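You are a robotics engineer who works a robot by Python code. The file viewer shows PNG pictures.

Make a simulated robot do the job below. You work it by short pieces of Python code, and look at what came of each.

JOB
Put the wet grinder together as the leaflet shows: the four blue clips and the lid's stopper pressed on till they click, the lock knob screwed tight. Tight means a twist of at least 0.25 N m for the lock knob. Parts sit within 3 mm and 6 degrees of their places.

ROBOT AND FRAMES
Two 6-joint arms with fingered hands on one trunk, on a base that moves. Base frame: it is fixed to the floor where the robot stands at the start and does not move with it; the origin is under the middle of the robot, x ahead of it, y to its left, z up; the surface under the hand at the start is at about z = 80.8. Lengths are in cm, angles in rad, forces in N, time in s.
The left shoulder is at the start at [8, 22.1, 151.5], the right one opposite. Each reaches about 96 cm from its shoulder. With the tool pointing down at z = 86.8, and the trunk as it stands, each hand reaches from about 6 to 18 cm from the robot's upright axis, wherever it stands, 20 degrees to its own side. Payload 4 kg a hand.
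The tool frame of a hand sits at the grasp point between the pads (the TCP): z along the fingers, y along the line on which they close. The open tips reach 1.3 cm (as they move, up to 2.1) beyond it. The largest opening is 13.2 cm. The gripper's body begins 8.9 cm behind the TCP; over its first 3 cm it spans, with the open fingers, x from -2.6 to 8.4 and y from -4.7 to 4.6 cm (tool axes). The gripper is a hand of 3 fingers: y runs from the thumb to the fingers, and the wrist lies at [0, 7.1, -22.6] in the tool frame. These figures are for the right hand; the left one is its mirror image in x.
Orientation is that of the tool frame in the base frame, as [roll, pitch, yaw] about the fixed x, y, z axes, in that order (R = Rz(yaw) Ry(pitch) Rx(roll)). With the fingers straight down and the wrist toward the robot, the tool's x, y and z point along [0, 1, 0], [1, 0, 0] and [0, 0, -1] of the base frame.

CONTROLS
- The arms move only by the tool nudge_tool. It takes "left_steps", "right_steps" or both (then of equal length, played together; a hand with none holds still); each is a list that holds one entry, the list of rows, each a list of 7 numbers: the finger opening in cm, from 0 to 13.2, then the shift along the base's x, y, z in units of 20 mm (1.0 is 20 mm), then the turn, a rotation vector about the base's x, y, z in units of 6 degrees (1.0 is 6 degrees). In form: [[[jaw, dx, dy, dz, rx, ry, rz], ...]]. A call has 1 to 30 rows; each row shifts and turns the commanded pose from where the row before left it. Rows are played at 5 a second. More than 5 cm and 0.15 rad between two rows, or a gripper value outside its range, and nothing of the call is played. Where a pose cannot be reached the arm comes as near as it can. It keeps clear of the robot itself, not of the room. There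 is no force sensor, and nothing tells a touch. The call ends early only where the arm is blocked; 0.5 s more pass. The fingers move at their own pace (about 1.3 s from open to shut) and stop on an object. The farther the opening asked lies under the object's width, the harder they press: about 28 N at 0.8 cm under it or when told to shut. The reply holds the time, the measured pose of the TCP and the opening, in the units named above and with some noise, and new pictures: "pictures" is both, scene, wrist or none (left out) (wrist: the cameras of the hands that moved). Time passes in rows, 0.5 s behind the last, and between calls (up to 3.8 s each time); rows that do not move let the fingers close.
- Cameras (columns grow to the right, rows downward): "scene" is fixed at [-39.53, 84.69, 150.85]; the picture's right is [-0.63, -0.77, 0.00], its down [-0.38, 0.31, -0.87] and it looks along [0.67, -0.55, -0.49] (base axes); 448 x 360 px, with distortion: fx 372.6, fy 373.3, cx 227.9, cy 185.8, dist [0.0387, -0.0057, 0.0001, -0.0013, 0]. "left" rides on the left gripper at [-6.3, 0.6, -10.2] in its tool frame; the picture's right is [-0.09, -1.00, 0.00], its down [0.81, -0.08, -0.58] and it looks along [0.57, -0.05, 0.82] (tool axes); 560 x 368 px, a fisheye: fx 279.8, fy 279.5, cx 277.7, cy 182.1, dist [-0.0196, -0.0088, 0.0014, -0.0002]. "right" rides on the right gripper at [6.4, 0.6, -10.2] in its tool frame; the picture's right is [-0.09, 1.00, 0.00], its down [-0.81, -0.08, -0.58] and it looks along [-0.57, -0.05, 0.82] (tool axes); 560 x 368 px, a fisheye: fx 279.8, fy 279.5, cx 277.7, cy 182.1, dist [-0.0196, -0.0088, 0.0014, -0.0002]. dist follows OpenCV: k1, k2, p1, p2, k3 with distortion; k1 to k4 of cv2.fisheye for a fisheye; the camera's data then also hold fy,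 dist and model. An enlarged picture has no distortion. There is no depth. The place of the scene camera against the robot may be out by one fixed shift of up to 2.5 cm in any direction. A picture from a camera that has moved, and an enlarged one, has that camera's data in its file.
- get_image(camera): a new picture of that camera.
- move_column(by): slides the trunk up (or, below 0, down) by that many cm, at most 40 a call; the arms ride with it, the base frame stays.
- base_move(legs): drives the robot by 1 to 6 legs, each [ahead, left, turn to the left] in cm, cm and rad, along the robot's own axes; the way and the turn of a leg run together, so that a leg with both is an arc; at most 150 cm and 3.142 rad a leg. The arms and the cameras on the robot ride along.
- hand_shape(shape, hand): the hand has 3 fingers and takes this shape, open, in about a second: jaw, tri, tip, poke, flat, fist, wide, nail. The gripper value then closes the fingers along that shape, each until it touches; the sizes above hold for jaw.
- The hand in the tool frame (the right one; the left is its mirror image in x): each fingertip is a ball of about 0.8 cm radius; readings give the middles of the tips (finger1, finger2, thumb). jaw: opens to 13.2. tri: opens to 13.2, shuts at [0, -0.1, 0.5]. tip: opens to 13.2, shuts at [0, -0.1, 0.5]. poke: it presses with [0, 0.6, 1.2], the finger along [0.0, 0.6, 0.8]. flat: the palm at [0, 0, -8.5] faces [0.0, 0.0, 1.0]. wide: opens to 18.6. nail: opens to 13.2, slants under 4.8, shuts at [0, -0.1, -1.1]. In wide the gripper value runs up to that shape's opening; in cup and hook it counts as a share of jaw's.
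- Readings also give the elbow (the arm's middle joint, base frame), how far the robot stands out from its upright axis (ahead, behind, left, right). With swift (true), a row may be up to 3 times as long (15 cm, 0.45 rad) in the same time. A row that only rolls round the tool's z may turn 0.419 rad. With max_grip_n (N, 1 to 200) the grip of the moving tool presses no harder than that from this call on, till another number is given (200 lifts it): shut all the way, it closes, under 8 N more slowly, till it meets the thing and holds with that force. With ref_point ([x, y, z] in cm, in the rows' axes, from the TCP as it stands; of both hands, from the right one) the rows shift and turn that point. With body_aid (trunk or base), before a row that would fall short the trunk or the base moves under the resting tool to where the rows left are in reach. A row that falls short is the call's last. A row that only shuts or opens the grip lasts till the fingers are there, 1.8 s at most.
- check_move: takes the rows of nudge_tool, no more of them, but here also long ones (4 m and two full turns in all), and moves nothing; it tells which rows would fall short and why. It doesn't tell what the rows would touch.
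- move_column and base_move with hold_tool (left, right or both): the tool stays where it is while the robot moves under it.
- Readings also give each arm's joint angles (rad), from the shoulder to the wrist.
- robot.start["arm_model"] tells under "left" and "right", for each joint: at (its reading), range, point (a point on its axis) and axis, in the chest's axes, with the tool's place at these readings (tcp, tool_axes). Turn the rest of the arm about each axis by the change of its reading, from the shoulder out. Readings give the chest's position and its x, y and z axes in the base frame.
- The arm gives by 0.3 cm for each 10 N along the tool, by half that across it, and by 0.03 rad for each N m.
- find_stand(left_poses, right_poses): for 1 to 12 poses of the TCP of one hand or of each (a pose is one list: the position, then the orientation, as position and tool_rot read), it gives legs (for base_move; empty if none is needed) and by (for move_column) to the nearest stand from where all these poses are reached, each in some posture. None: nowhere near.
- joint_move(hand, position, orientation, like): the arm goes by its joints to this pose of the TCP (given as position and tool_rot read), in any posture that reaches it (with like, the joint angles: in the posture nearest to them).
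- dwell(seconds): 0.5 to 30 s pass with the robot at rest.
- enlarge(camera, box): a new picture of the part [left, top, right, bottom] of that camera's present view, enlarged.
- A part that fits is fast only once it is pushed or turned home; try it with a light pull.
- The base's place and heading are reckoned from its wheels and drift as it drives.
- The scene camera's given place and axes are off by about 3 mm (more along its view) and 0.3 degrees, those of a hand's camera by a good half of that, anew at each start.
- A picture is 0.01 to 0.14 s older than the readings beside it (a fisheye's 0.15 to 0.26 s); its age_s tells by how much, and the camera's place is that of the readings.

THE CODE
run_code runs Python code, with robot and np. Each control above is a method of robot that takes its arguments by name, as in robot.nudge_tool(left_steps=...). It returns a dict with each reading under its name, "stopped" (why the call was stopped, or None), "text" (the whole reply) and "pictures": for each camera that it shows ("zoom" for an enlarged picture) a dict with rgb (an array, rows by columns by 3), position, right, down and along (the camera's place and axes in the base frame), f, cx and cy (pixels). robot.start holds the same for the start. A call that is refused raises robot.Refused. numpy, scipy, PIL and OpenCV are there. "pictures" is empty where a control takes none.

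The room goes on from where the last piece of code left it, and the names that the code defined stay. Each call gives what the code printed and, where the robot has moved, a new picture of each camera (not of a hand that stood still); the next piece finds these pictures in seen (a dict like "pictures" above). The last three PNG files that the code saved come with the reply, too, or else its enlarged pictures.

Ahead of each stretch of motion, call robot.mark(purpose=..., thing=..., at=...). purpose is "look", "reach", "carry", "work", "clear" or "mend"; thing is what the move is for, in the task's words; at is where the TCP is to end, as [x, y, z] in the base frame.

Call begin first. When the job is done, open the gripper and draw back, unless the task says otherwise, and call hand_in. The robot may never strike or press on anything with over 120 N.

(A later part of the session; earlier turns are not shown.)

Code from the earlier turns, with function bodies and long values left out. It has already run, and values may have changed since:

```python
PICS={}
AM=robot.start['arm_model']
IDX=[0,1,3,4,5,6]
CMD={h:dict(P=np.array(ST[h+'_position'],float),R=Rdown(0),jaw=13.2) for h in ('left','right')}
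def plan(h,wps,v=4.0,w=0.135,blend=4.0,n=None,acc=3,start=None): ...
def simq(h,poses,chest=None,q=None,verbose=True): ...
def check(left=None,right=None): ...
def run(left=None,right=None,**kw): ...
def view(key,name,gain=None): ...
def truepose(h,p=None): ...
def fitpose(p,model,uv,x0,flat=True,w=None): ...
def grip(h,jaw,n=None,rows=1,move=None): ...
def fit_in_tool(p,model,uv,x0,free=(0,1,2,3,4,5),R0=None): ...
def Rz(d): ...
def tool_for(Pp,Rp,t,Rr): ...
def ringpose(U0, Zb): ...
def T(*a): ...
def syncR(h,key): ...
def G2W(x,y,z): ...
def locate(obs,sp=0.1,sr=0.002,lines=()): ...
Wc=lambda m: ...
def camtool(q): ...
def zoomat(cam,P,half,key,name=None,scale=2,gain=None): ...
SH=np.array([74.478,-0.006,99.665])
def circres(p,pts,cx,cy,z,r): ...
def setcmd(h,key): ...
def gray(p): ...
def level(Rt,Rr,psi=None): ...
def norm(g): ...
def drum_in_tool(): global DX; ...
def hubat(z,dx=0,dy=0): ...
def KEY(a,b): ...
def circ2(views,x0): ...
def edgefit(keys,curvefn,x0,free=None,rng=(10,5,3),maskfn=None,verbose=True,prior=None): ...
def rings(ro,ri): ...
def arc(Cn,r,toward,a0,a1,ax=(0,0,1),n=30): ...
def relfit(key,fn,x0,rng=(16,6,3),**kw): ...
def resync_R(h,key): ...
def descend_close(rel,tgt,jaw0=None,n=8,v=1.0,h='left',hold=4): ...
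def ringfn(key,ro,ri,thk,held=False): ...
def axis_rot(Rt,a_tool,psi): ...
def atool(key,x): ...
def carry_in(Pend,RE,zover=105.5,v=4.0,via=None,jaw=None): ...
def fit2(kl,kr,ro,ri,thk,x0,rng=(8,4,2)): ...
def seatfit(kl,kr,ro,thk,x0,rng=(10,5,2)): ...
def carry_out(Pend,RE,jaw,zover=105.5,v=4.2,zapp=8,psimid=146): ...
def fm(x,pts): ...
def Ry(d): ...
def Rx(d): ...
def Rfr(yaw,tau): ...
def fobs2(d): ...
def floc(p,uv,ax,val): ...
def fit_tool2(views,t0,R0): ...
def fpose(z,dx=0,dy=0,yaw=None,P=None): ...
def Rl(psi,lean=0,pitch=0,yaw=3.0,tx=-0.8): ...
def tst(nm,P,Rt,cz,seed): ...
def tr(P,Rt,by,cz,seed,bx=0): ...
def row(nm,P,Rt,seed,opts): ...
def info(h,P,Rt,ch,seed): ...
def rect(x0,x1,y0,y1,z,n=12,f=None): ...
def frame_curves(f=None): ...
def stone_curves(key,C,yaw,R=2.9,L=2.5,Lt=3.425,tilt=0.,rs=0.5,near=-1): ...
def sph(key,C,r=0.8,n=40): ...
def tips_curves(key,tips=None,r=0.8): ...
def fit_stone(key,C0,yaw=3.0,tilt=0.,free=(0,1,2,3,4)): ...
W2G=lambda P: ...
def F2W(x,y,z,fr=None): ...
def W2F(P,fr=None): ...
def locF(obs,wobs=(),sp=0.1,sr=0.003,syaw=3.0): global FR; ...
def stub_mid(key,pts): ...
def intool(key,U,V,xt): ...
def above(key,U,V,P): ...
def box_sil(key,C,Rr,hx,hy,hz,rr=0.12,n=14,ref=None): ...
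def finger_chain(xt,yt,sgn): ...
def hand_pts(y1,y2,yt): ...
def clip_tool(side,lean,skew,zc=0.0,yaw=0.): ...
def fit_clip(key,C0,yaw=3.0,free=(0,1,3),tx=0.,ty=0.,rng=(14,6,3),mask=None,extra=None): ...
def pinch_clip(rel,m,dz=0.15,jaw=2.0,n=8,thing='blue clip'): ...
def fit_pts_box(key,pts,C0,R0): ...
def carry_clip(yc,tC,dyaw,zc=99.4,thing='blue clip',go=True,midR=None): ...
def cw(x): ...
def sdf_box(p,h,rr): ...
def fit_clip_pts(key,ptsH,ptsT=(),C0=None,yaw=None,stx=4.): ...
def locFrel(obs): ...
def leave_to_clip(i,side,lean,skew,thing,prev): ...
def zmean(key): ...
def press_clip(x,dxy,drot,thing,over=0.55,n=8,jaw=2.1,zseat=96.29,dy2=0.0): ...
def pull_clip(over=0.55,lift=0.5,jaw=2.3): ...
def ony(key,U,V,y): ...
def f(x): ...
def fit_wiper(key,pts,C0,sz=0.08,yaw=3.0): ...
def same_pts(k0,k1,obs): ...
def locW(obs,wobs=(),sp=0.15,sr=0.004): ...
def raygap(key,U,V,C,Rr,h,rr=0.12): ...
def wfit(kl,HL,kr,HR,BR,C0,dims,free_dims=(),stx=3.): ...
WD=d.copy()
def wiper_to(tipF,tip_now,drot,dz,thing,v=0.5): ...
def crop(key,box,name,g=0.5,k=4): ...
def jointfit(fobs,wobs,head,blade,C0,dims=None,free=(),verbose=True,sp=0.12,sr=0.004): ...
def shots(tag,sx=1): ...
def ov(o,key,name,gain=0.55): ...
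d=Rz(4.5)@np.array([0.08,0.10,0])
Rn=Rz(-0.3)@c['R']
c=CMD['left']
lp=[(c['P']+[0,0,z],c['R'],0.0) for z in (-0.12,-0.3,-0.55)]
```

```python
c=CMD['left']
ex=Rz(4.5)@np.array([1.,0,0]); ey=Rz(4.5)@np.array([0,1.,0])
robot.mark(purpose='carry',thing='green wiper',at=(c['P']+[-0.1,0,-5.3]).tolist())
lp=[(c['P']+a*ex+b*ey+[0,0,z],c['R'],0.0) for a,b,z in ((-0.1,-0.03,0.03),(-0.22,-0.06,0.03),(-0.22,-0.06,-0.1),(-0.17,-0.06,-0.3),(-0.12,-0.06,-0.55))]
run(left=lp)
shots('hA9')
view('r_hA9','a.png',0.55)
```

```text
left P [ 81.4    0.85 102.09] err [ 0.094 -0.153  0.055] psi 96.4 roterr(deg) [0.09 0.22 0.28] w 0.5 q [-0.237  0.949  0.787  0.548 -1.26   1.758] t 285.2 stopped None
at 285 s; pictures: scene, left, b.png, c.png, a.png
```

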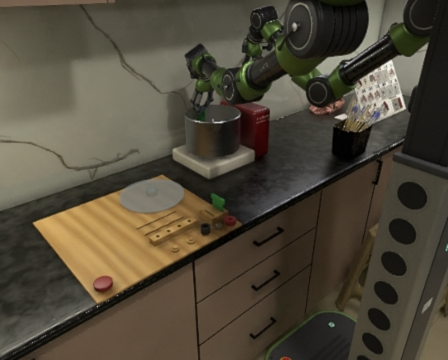

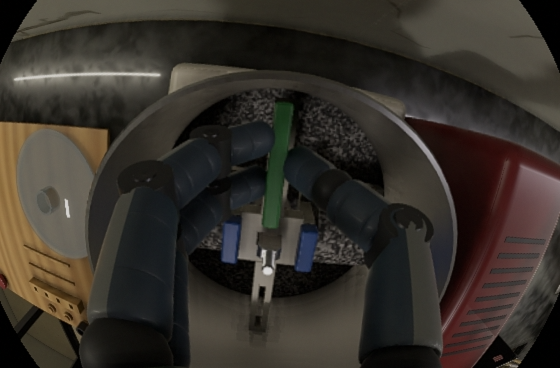

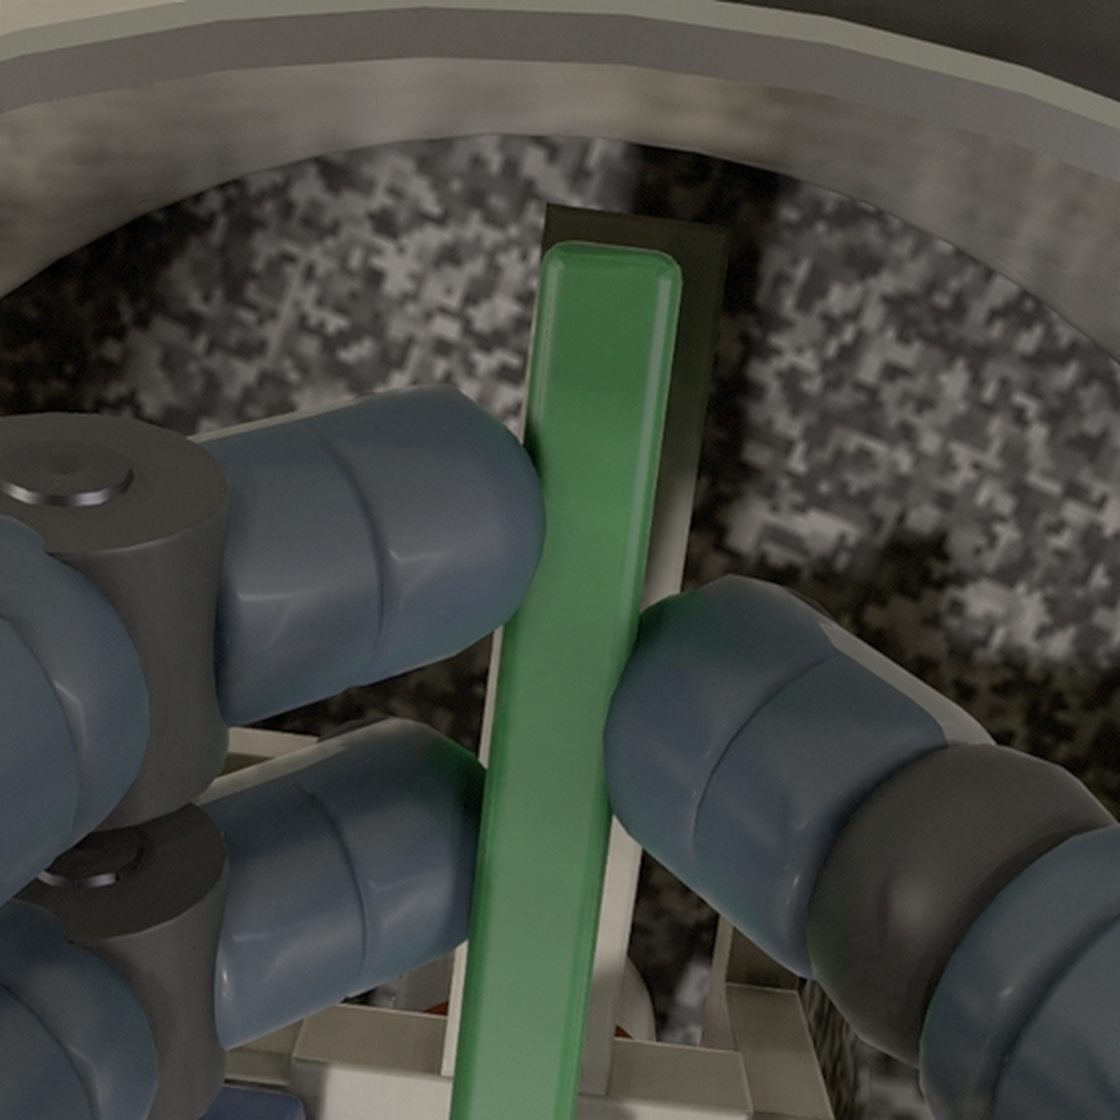

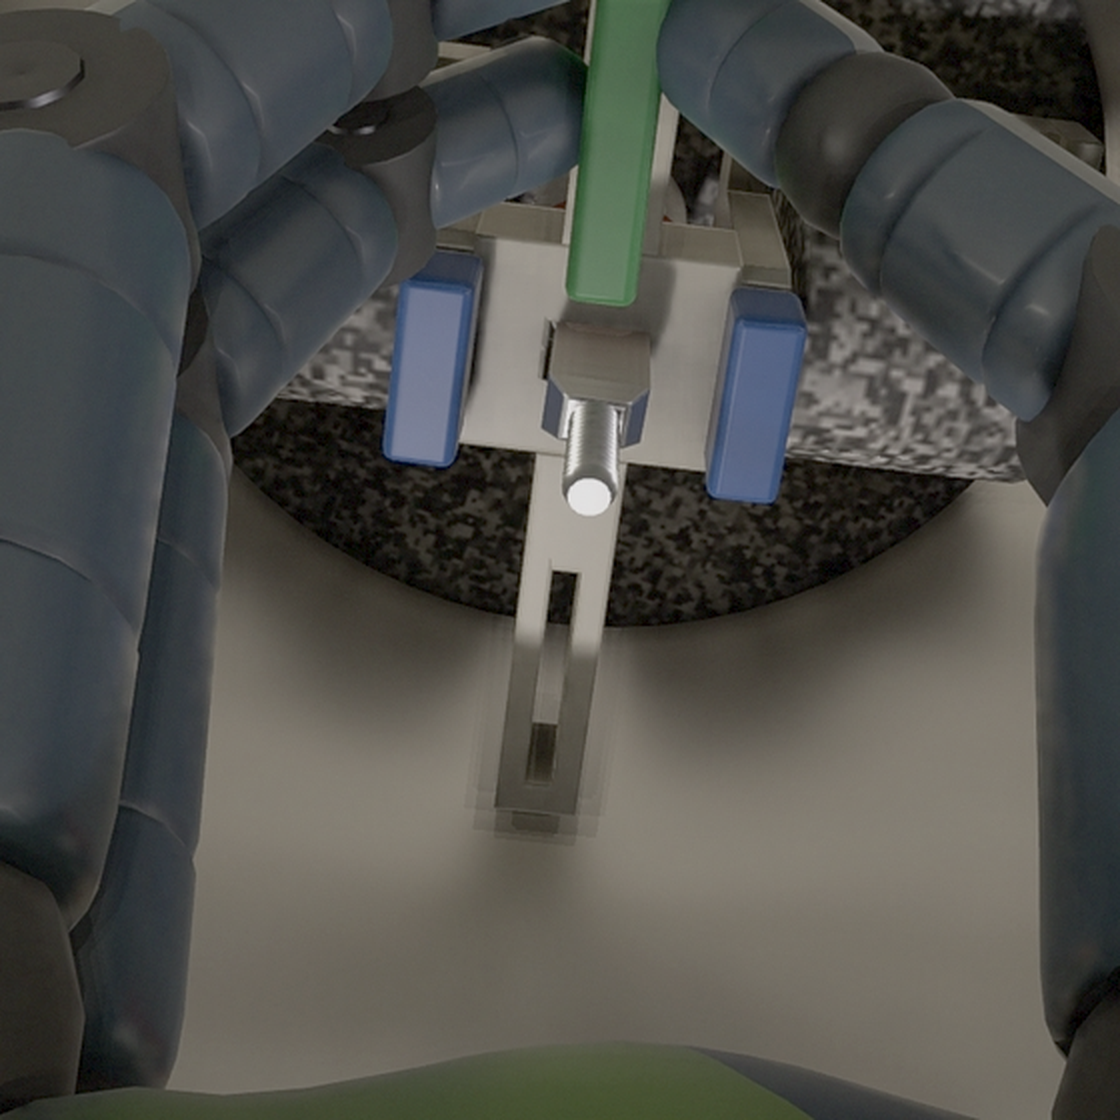

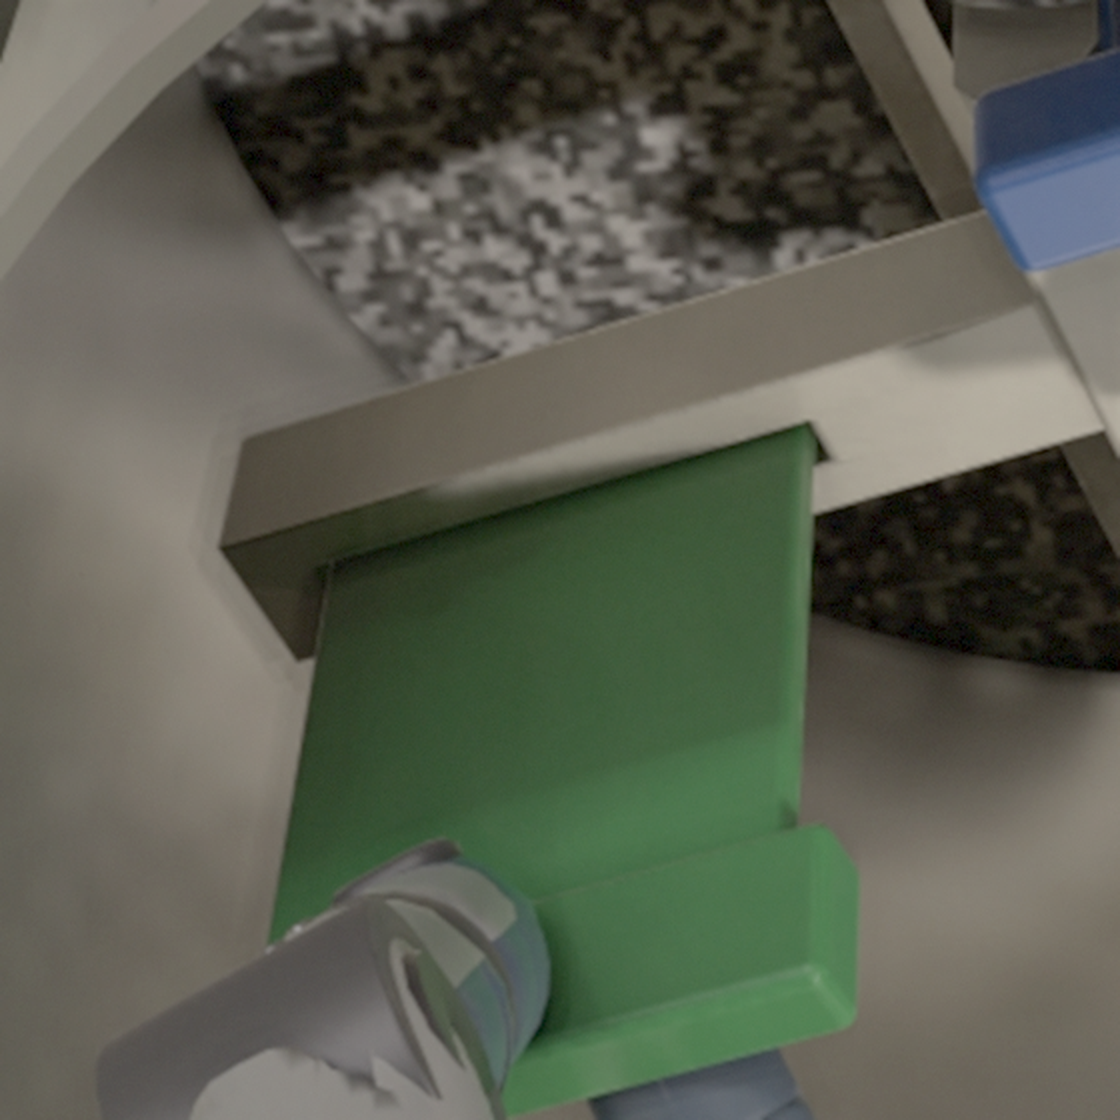

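```python
c=CMD['left']
Pn=c['P']+[0.02,-0.22,-4.78]
robot.mark(purpose='carry',thing='green wiper',at=Pn.tolist())
lp=plan('left',[(Pn,Rx(0.8)@c['R'],None)],v=0.8,acc=2)
print(len(lp)); run(left=lp)
zoomat('right',F2W(6.9,0,95.8),5,'r_sA','a.png',scale=2,gain=0.55)
```

```text
7
left P [81.35  0.67 97.27] err [ 0.024 -0.113  0.015] psi 96.4 roterr(deg) [ 0.04 -0.22  0.23] w 0.51 q [-0.246  0.955  0.635  0.559 -1.129  1.681] t 287.2 stopped None
at 287 s; pictures: scene, left, a.png
```

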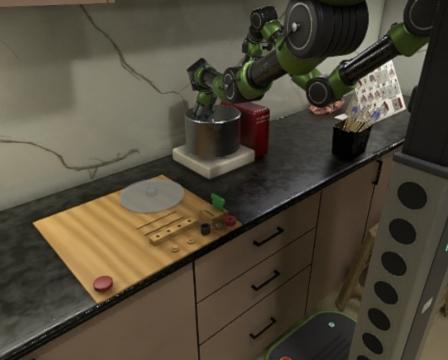

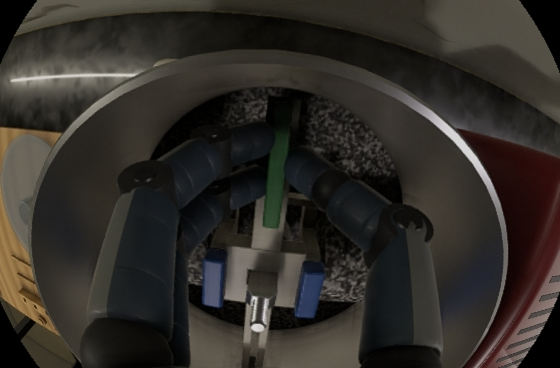

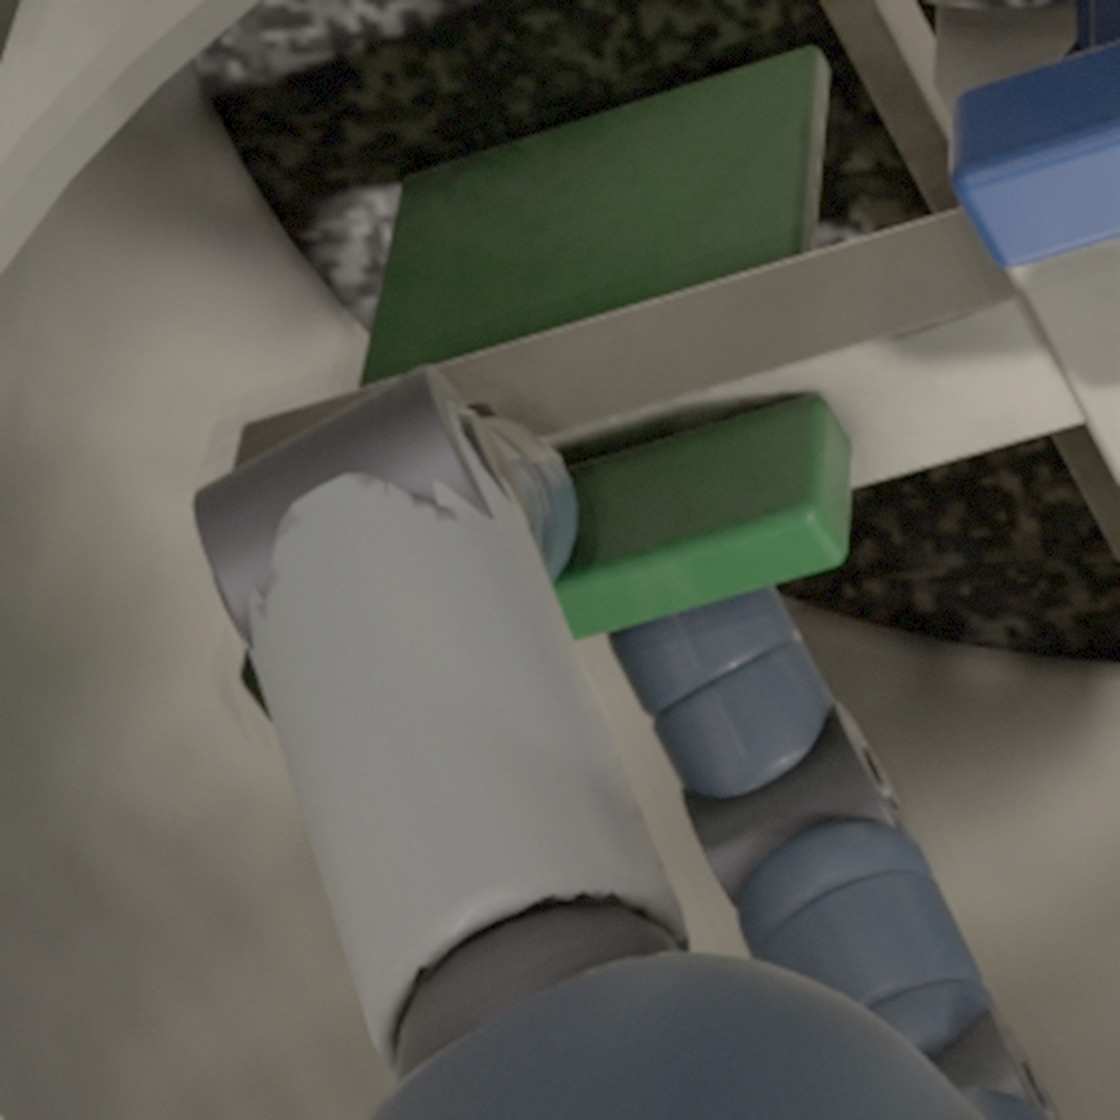

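```python
RB=Rl(90,0,13,3.0,-0.8); WBc=np.array([40.55,24.05,88.0])
# grip point: ball centres 0.25 over the head's middle, 1.2 toward +x
Gp=WBc+Rz(3)@np.array([1.2,0,0.25])-RB@np.array([0,-0.11,0.47])
tB=RB.T@(WBc-Gp); print('G',Gp,'tB',tB)
HB=Gp+np.array([-0.6,0,3.3])
c=CMD['left']
lp=[(c['P'],c['R'],1.9),(c['P'],c['R'],1.9),(c['P']+[0,0,0.3],c['R'],2.0)]
st=dict(P=lp[-1][0],R=c['R'],jaw=2.0)
lp+=plan('left',[(c['P']+[-0.6,0,6.5],None,None),([74,5,106],None,2.6),([60,16.5,106],RB,None),([47,23,96.5],None,None),(HB,None,None)],v=4.0,blend=4,start=st)
simq('left',lp); print(np.array(AM['left']['range'])[IDX])
A=np.array([q[0] for q in lp]); rad=np.hypot(A[:,0]-SH[0],A[:,1]-SH[1]); print(np.c_[A,rad].round(1))
check(left=lp)
zoomat('right',F2W(-6.9,0,95.8),3.6,'r_ns','a.png',scale=2,gain=0.55)
```

```text
G [41.637 24.211 88.709] tB [ 1.225 -0.11   0.444]
left rows 20 max ik err 0.00 at 12 
 min [-0.238 -0.204  0.561  0.527 -1.943  1.515] 
 max [ 0.312  0.986  2.195  0.771 -1.109  1.918] 
 end [ 0.312 -0.204  2.195  0.761 -1.881  1.515]
[[-1.867  1.867]
 [-1.152  2.164]
 [ 0.035  2.566]
 [-2.862  2.862]
 [-2.007  2.007]
 [-3.002  3.002]]
[[ 81.3   0.8  97.3   6.9]
 [ 81.3   0.8  97.3   6.9]
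 [ 81.3   0.8  97.6   6.9]
 [ 81.2   0.8  98.8   6.8]
 [ 80.9   0.8 101.3   6.5]
 [ 79.4   1.6 104.    5.2]
 [ 76.4   3.5 105.2   4. ]
 [ 73.4   5.6 105.8   5.7]
 [ 70.4   8.  106.    9. ]
 [ 67.4  10.4 106.   12.6]
 [ 64.4  12.8 106.   16.3]
 [ 61.5  15.2 105.8  20. ]
 [ 58.6  17.1 104.8  23.4]
 [ 55.7  18.7 102.9  26.5]
 [ 52.8  20.1 100.8  29.5]
 [ 50.   21.5  98.7  32.6]
 [ 47.   22.8  96.5  35.7]
 [ 44.1  23.6  94.3  38.5]
 [ 42.   24.   92.8  40.4]
 [ 41.   24.2  92.   41.3]]
every row is in reach
left fingertips at the last pose, as now bent (base frame): [[42.2, 25.0, 91.8], [39.8, 24.9, 91.2], [41.1, 23.0, 91.6]]
at 287 s; pictures: scene, a.png
```

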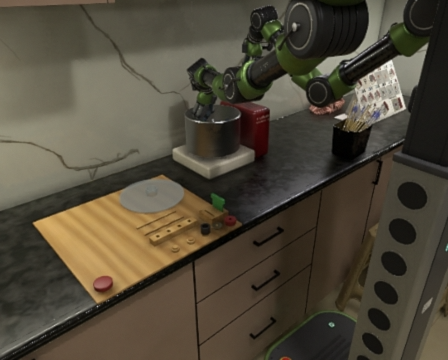

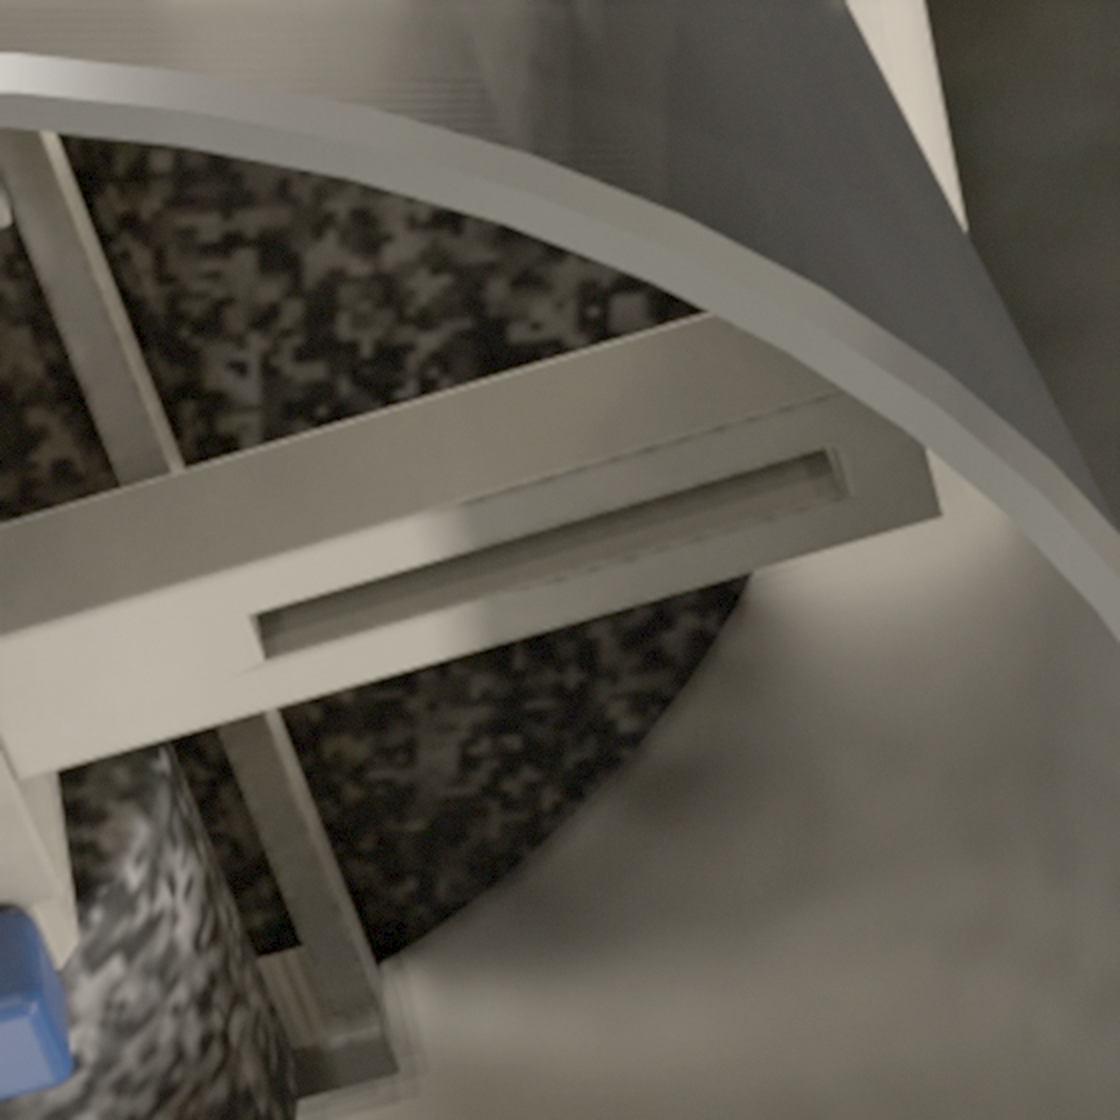

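```python
robot.mark(purpose='clear',thing='green wiper',at=[79.4,1.6,104.0])
run(left=lp[:3])
robot.mark(purpose='reach',thing='second green wiper',at=Gp.tolist())
run(left=lp[3:])
zoomat('left',WBc,4.5,'l_wB','b.png',scale=2)
zoomat('right',F2W(3,0,95.8),9,'r_aft','a.png',scale=2,gain=0.6)
```

```text
left P [81.25  0.58 97.48] err [-0.076 -0.203 -0.075] psi 96.4 roterr(deg) [ 0.04 -0.22  0.23] w 1.95 q [-0.246  0.953  0.646  0.557 -1.136  1.686] t 289.2 stopped None
left P [40.89 24.07 91.86] err [-0.147 -0.141 -0.149] psi 93.1 roterr(deg) [ 0.04 -0.   -0.04] w 2.41 q [ 0.302 -0.216  2.206  0.756 -1.871  1.517] t 293.7 stopped None
at 294 s; pictures: scene, left, b.png, a.png
```

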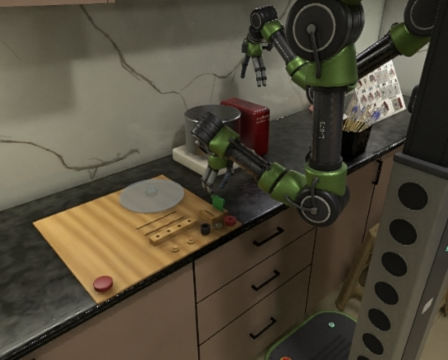

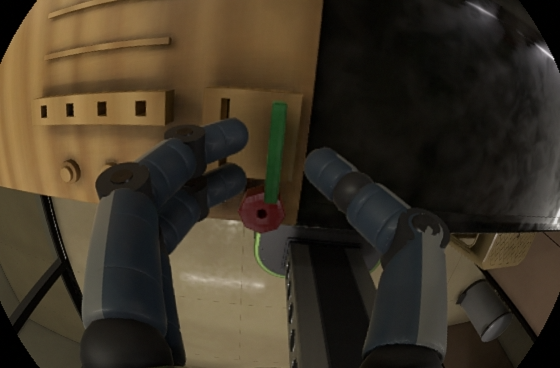

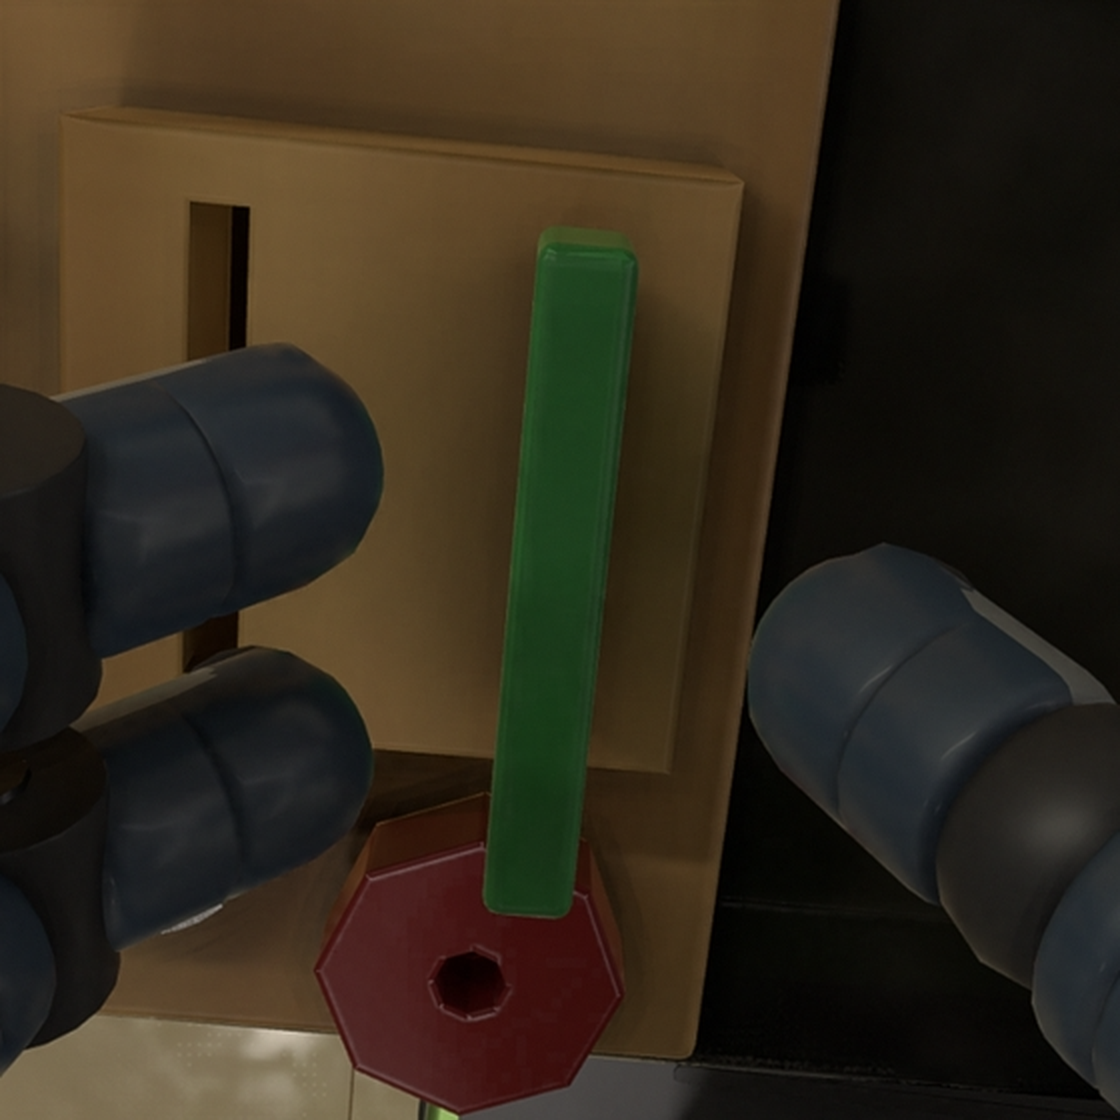

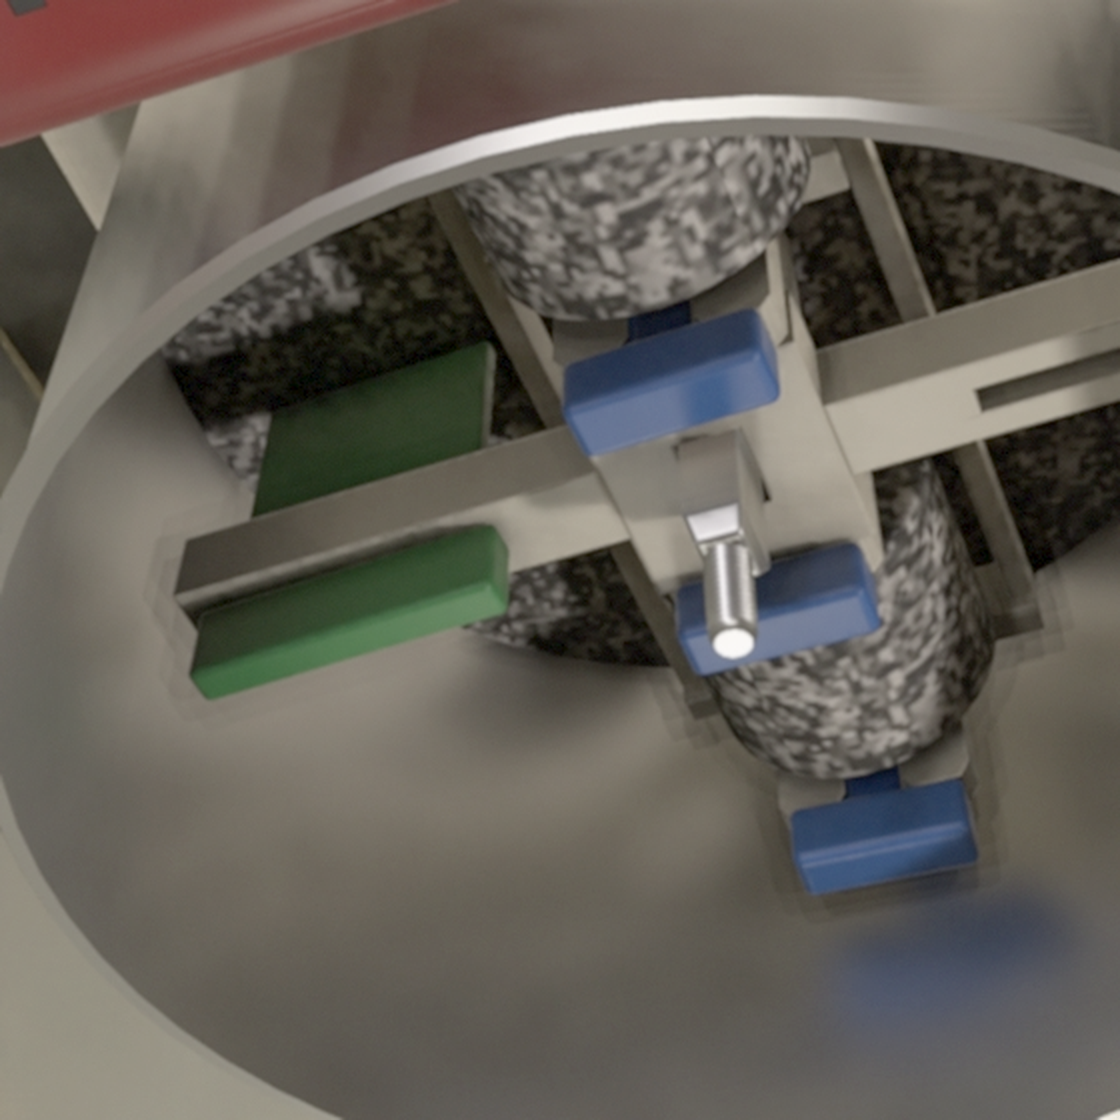

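```python
WH_=np.array(WD[:3]); 
pts=[(535,290),(524,440),(510,590),(497,740),(486,860),(636,300),(622,450),(606,600),(590,750),(577,860),(560,227),(610,230),(510,915),(550,918)]
x,rel=fit_wiper('l_wB',pts,[40.55,24.05,88.0],sz=0.15)
print(PICS['l_wB']['read'][0],PICS['l_wB']['tool'][0])
zoomat('left',[34.13,24.19,83.6],3,'l_knob_b','c.png',scale=2,gain=0.7)
```

```text
[40.615 24.083 88.138  2.847] [ 0.01 -0.    0.    0.01  0.01 -0.    0.01  0.01  0.01 -0.   -0.01  0.01  0.   -0.  ] rel [-0.33 -0.09 -3.76]
[40.89 24.07 91.86] [40.948 24.171 91.896]
at 294 s; pictures: c.png
```

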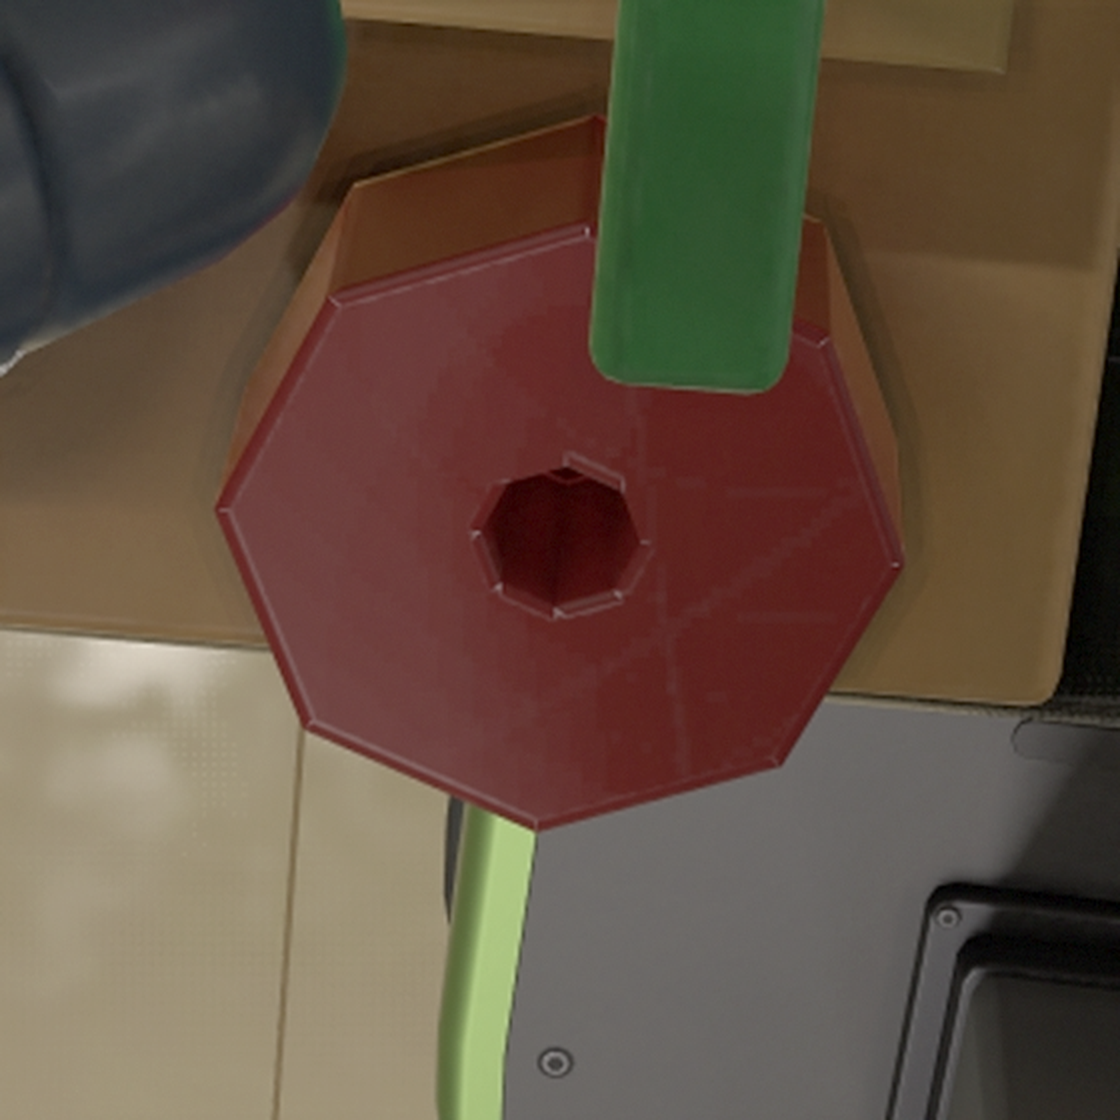

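```python
rel=np.array([-0.35,-0.09,-3.86])
descend_close(rel,tB,n=8,v=1.0)
zoomat('left',WBc,4.5,'l_wBg','b.png',scale=2)
```

```text
left P [41.62 24.24 88.72] err [-0.154 -0.041 -0.139] psi 93.1 roterr(deg) [ 0.04 -0.   -0.04] w 0.46 q [ 0.297 -0.216  2.115  0.738 -1.799  1.456] t 296.9 stopped None
[[-1.11, 0.99, 0.5], [1.22, 1.15, 0.5], [0.02, -0.94, 0.36]]
at 297 s; pictures: scene, left, b.png
```

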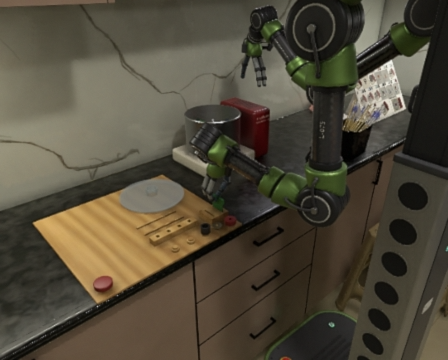

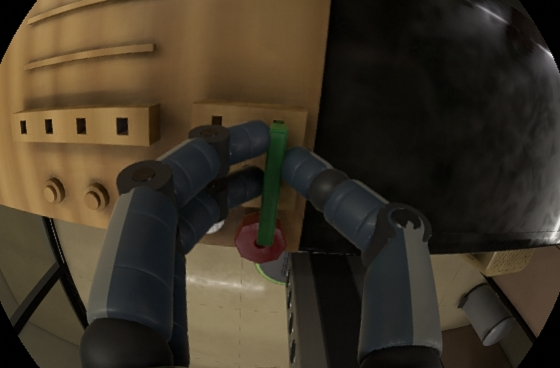

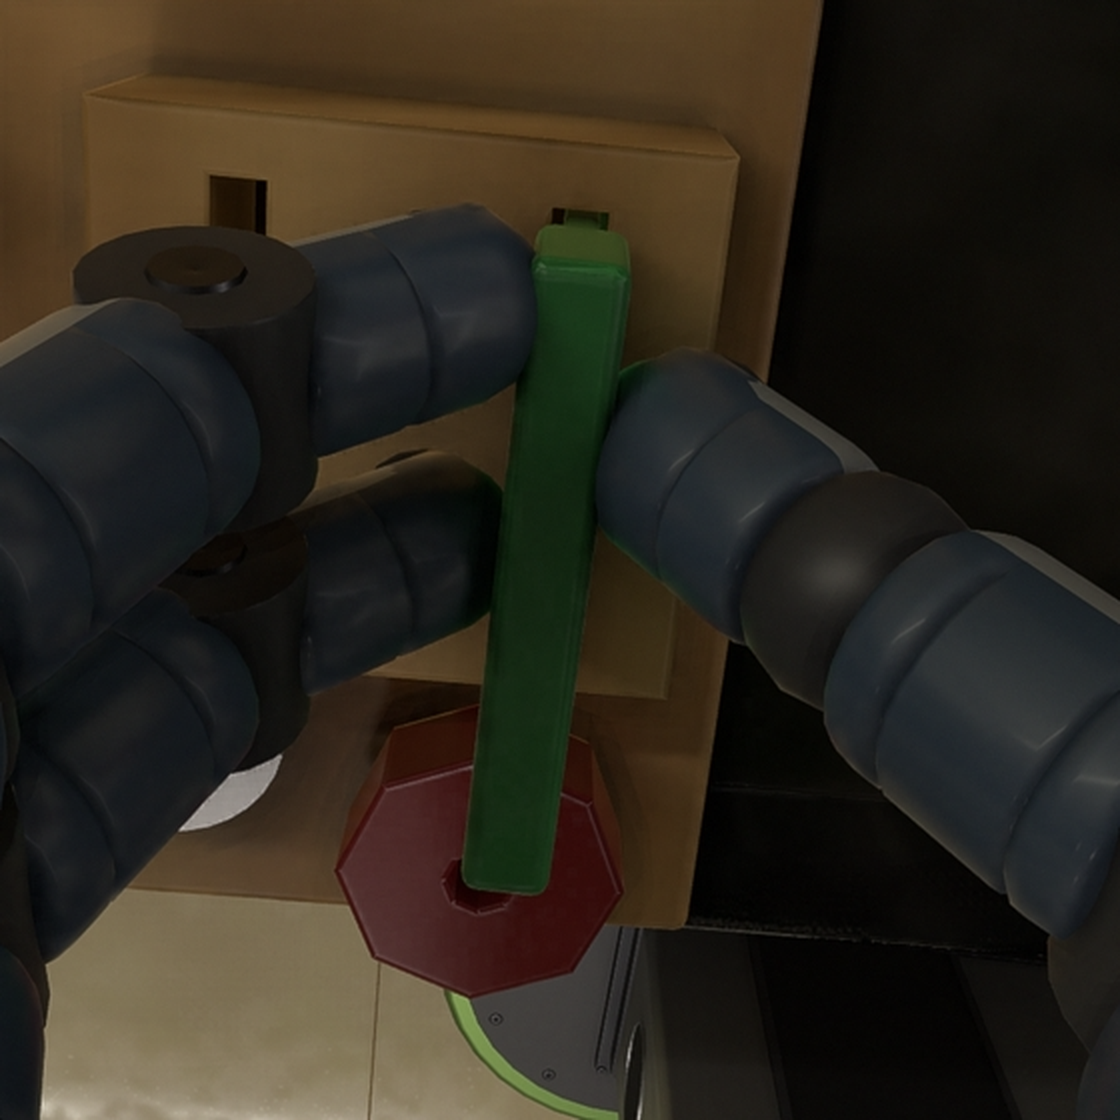

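```python
pts=[(527,330),(502,500),(488,620),(475,750),(465,850),(629,290),(620,360),(590,570),(574,720),(557,830),(550,225),(605,231),(490,891),(530,894)]
x,rel=fit_wiper('l_wBg',pts,[40.6,24.08,88.1],sz=0.15)
P0,R0=truepose('left',PICS['l_wBg']); tBh=R0.T@rel; print('in tool',tBh, 'wiper R in tool yaw',x[3])
FR=np.array([-0.04,0.08,4.4])
c=CMD['left']
RE=Rz(4.4-x[3])@c['R']
tipH=F2W(-6.92,0,95.55+0.75)
Pend=tipH+[0,0,6.5]-RE@tBh+[0.03,0.13,0]
print('Pend',Pend)
P1=c['P']+[0,0,3.9]
wps=[(P1,None,None),([47,22,97.5],None,None),([56,13,110],RE,None),([62,5,111.3],None,None),([Pend[0],Pend[1],111],None,None),(Pend,None,None)]
lp=[(c['P']+[0,0,z],c['R'],0.0) for z in (0.4,1.1,2.0,3.0)]
lp+=plan('left',wps,v=3.8,blend=3,start=dict(P=lp[-1][0],R=c['R'],jaw=0.0))
simq('left',lp)
A=np.array([q[0] for q in lp]); T=np.array([q[0]+q[1]@tBh-[0,0,6.5] for q in lp]); rad=np.hypot(T[:,0]-SH[0],T[:,1]-SH[1]); print(np.c_[A,T,rad].round(1))
check(left=lp)
```

```text
[40.45  24.237 88.08   1.469] [-0.04  0.02  0.02  0.01 -0.   -0.01 -0.   -0.01  0.03  0.01 -0.    0.    0.   -0.01] rel [-1.15 -0.03 -0.66]
in tool [1.27  0.021 0.384] wiper R in tool yaw 1.4693205818898813
Pend [ 68.716  -0.234 103.46 ]
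left rows 20 max ik err 0.00 at 19 
 min [-0.281 -0.203  1.422  0.55  -1.986  1.461] 
 max [ 0.305  0.696  2.191  0.77  -1.569  2.144] 
 end [-0.281  0.63   1.422  0.55  -1.569  2.013]
[[ 41.8  24.3  89.3  40.6  24.2  82.1  41.6]
 [ 41.8  24.3  90.   40.6  24.2  82.8  41.6]
 [ 41.8  24.3  90.9  40.6  24.2  83.7  41.6]
 [ 41.8  24.3  91.9  40.6  24.2  84.7  41.6]
 [ 42.   24.2  93.   40.9  24.1  85.8  41.4]
 [ 43.8  23.4  94.6  42.6  23.4  87.4  39.5]
 [ 46.3  22.2  97.   45.2  22.1  89.8  36.7]
 [ 48.5  20.5  99.5  47.3  20.5  92.4  34. ]
 [ 50.3  18.7 102.1  49.2  18.6  95.   31.4]
 [ 52.2  16.8 104.8  51.1  16.7  97.6  28.8]
 [ 54.1  14.9 107.4  53.   14.8 100.2  26.1]
 [ 56.1  12.8 109.6  54.9  12.7 102.4  23.3]
 [ 58.2  10.  110.5  57.1   9.9 103.3  20.1]
 [ 60.4   7.1 111.   59.3   7.  103.8  16.7]
 [ 62.9   4.4 111.2  61.8   4.3 104.1  13.4]
 [ 65.8   2.  111.1  64.7   1.9 104.   10. ]
 [ 68.1   0.2 110.2  67.    0.1 103.1   7.5]
 [ 68.7  -0.2 107.2  67.6  -0.3 100.    6.9]
 [ 68.7  -0.2 104.7  67.6  -0.3  97.5   6.9]
 [ 68.7  -0.2 103.5  67.6  -0.3  96.3   6.9]]
every row is in reach
left fingertips at the last pose, as now bent (base frame): [[69.7, 0.8, 103.2], [67.4, 0.6, 102.7], [68.8, -1.4, 103.0]]
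at 297 s; pictures: scene
```

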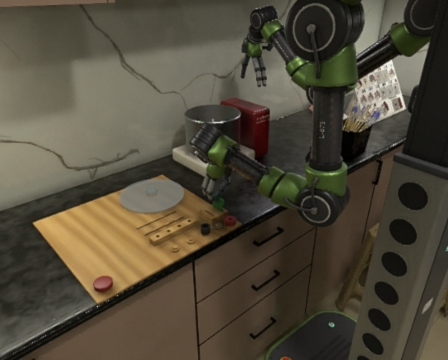

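```python
robot.mark(purpose='carry',thing='second green wiper',at=(Pend+[0,0,-6.4]).tolist())
run(left=lp)
zoomat('right',F2W(-6.9,0,97.5),3.6,'r_hB','a.png',scale=2,gain=0.55)
zoomat('left',F2W(-6.4,0,96.5),4.5,'l_hB','b.png',scale=2,gain=0.7)
zoomat('left',F2W(1,0,96),8,'l_hBw','c.png',scale=2,gain=0.6)
```

```text
left P [ 68.54  -0.33 103.42] err [-0.176 -0.096 -0.04 ] psi 96.1 roterr(deg) [ 0.06 -0.23 -0.04] w 0.4 q [-0.291  0.62   1.452  0.543 -1.576  2.023] t 302.2 stopped None
at 302 s; pictures: scene, left, a.png, b.png, c.png
```

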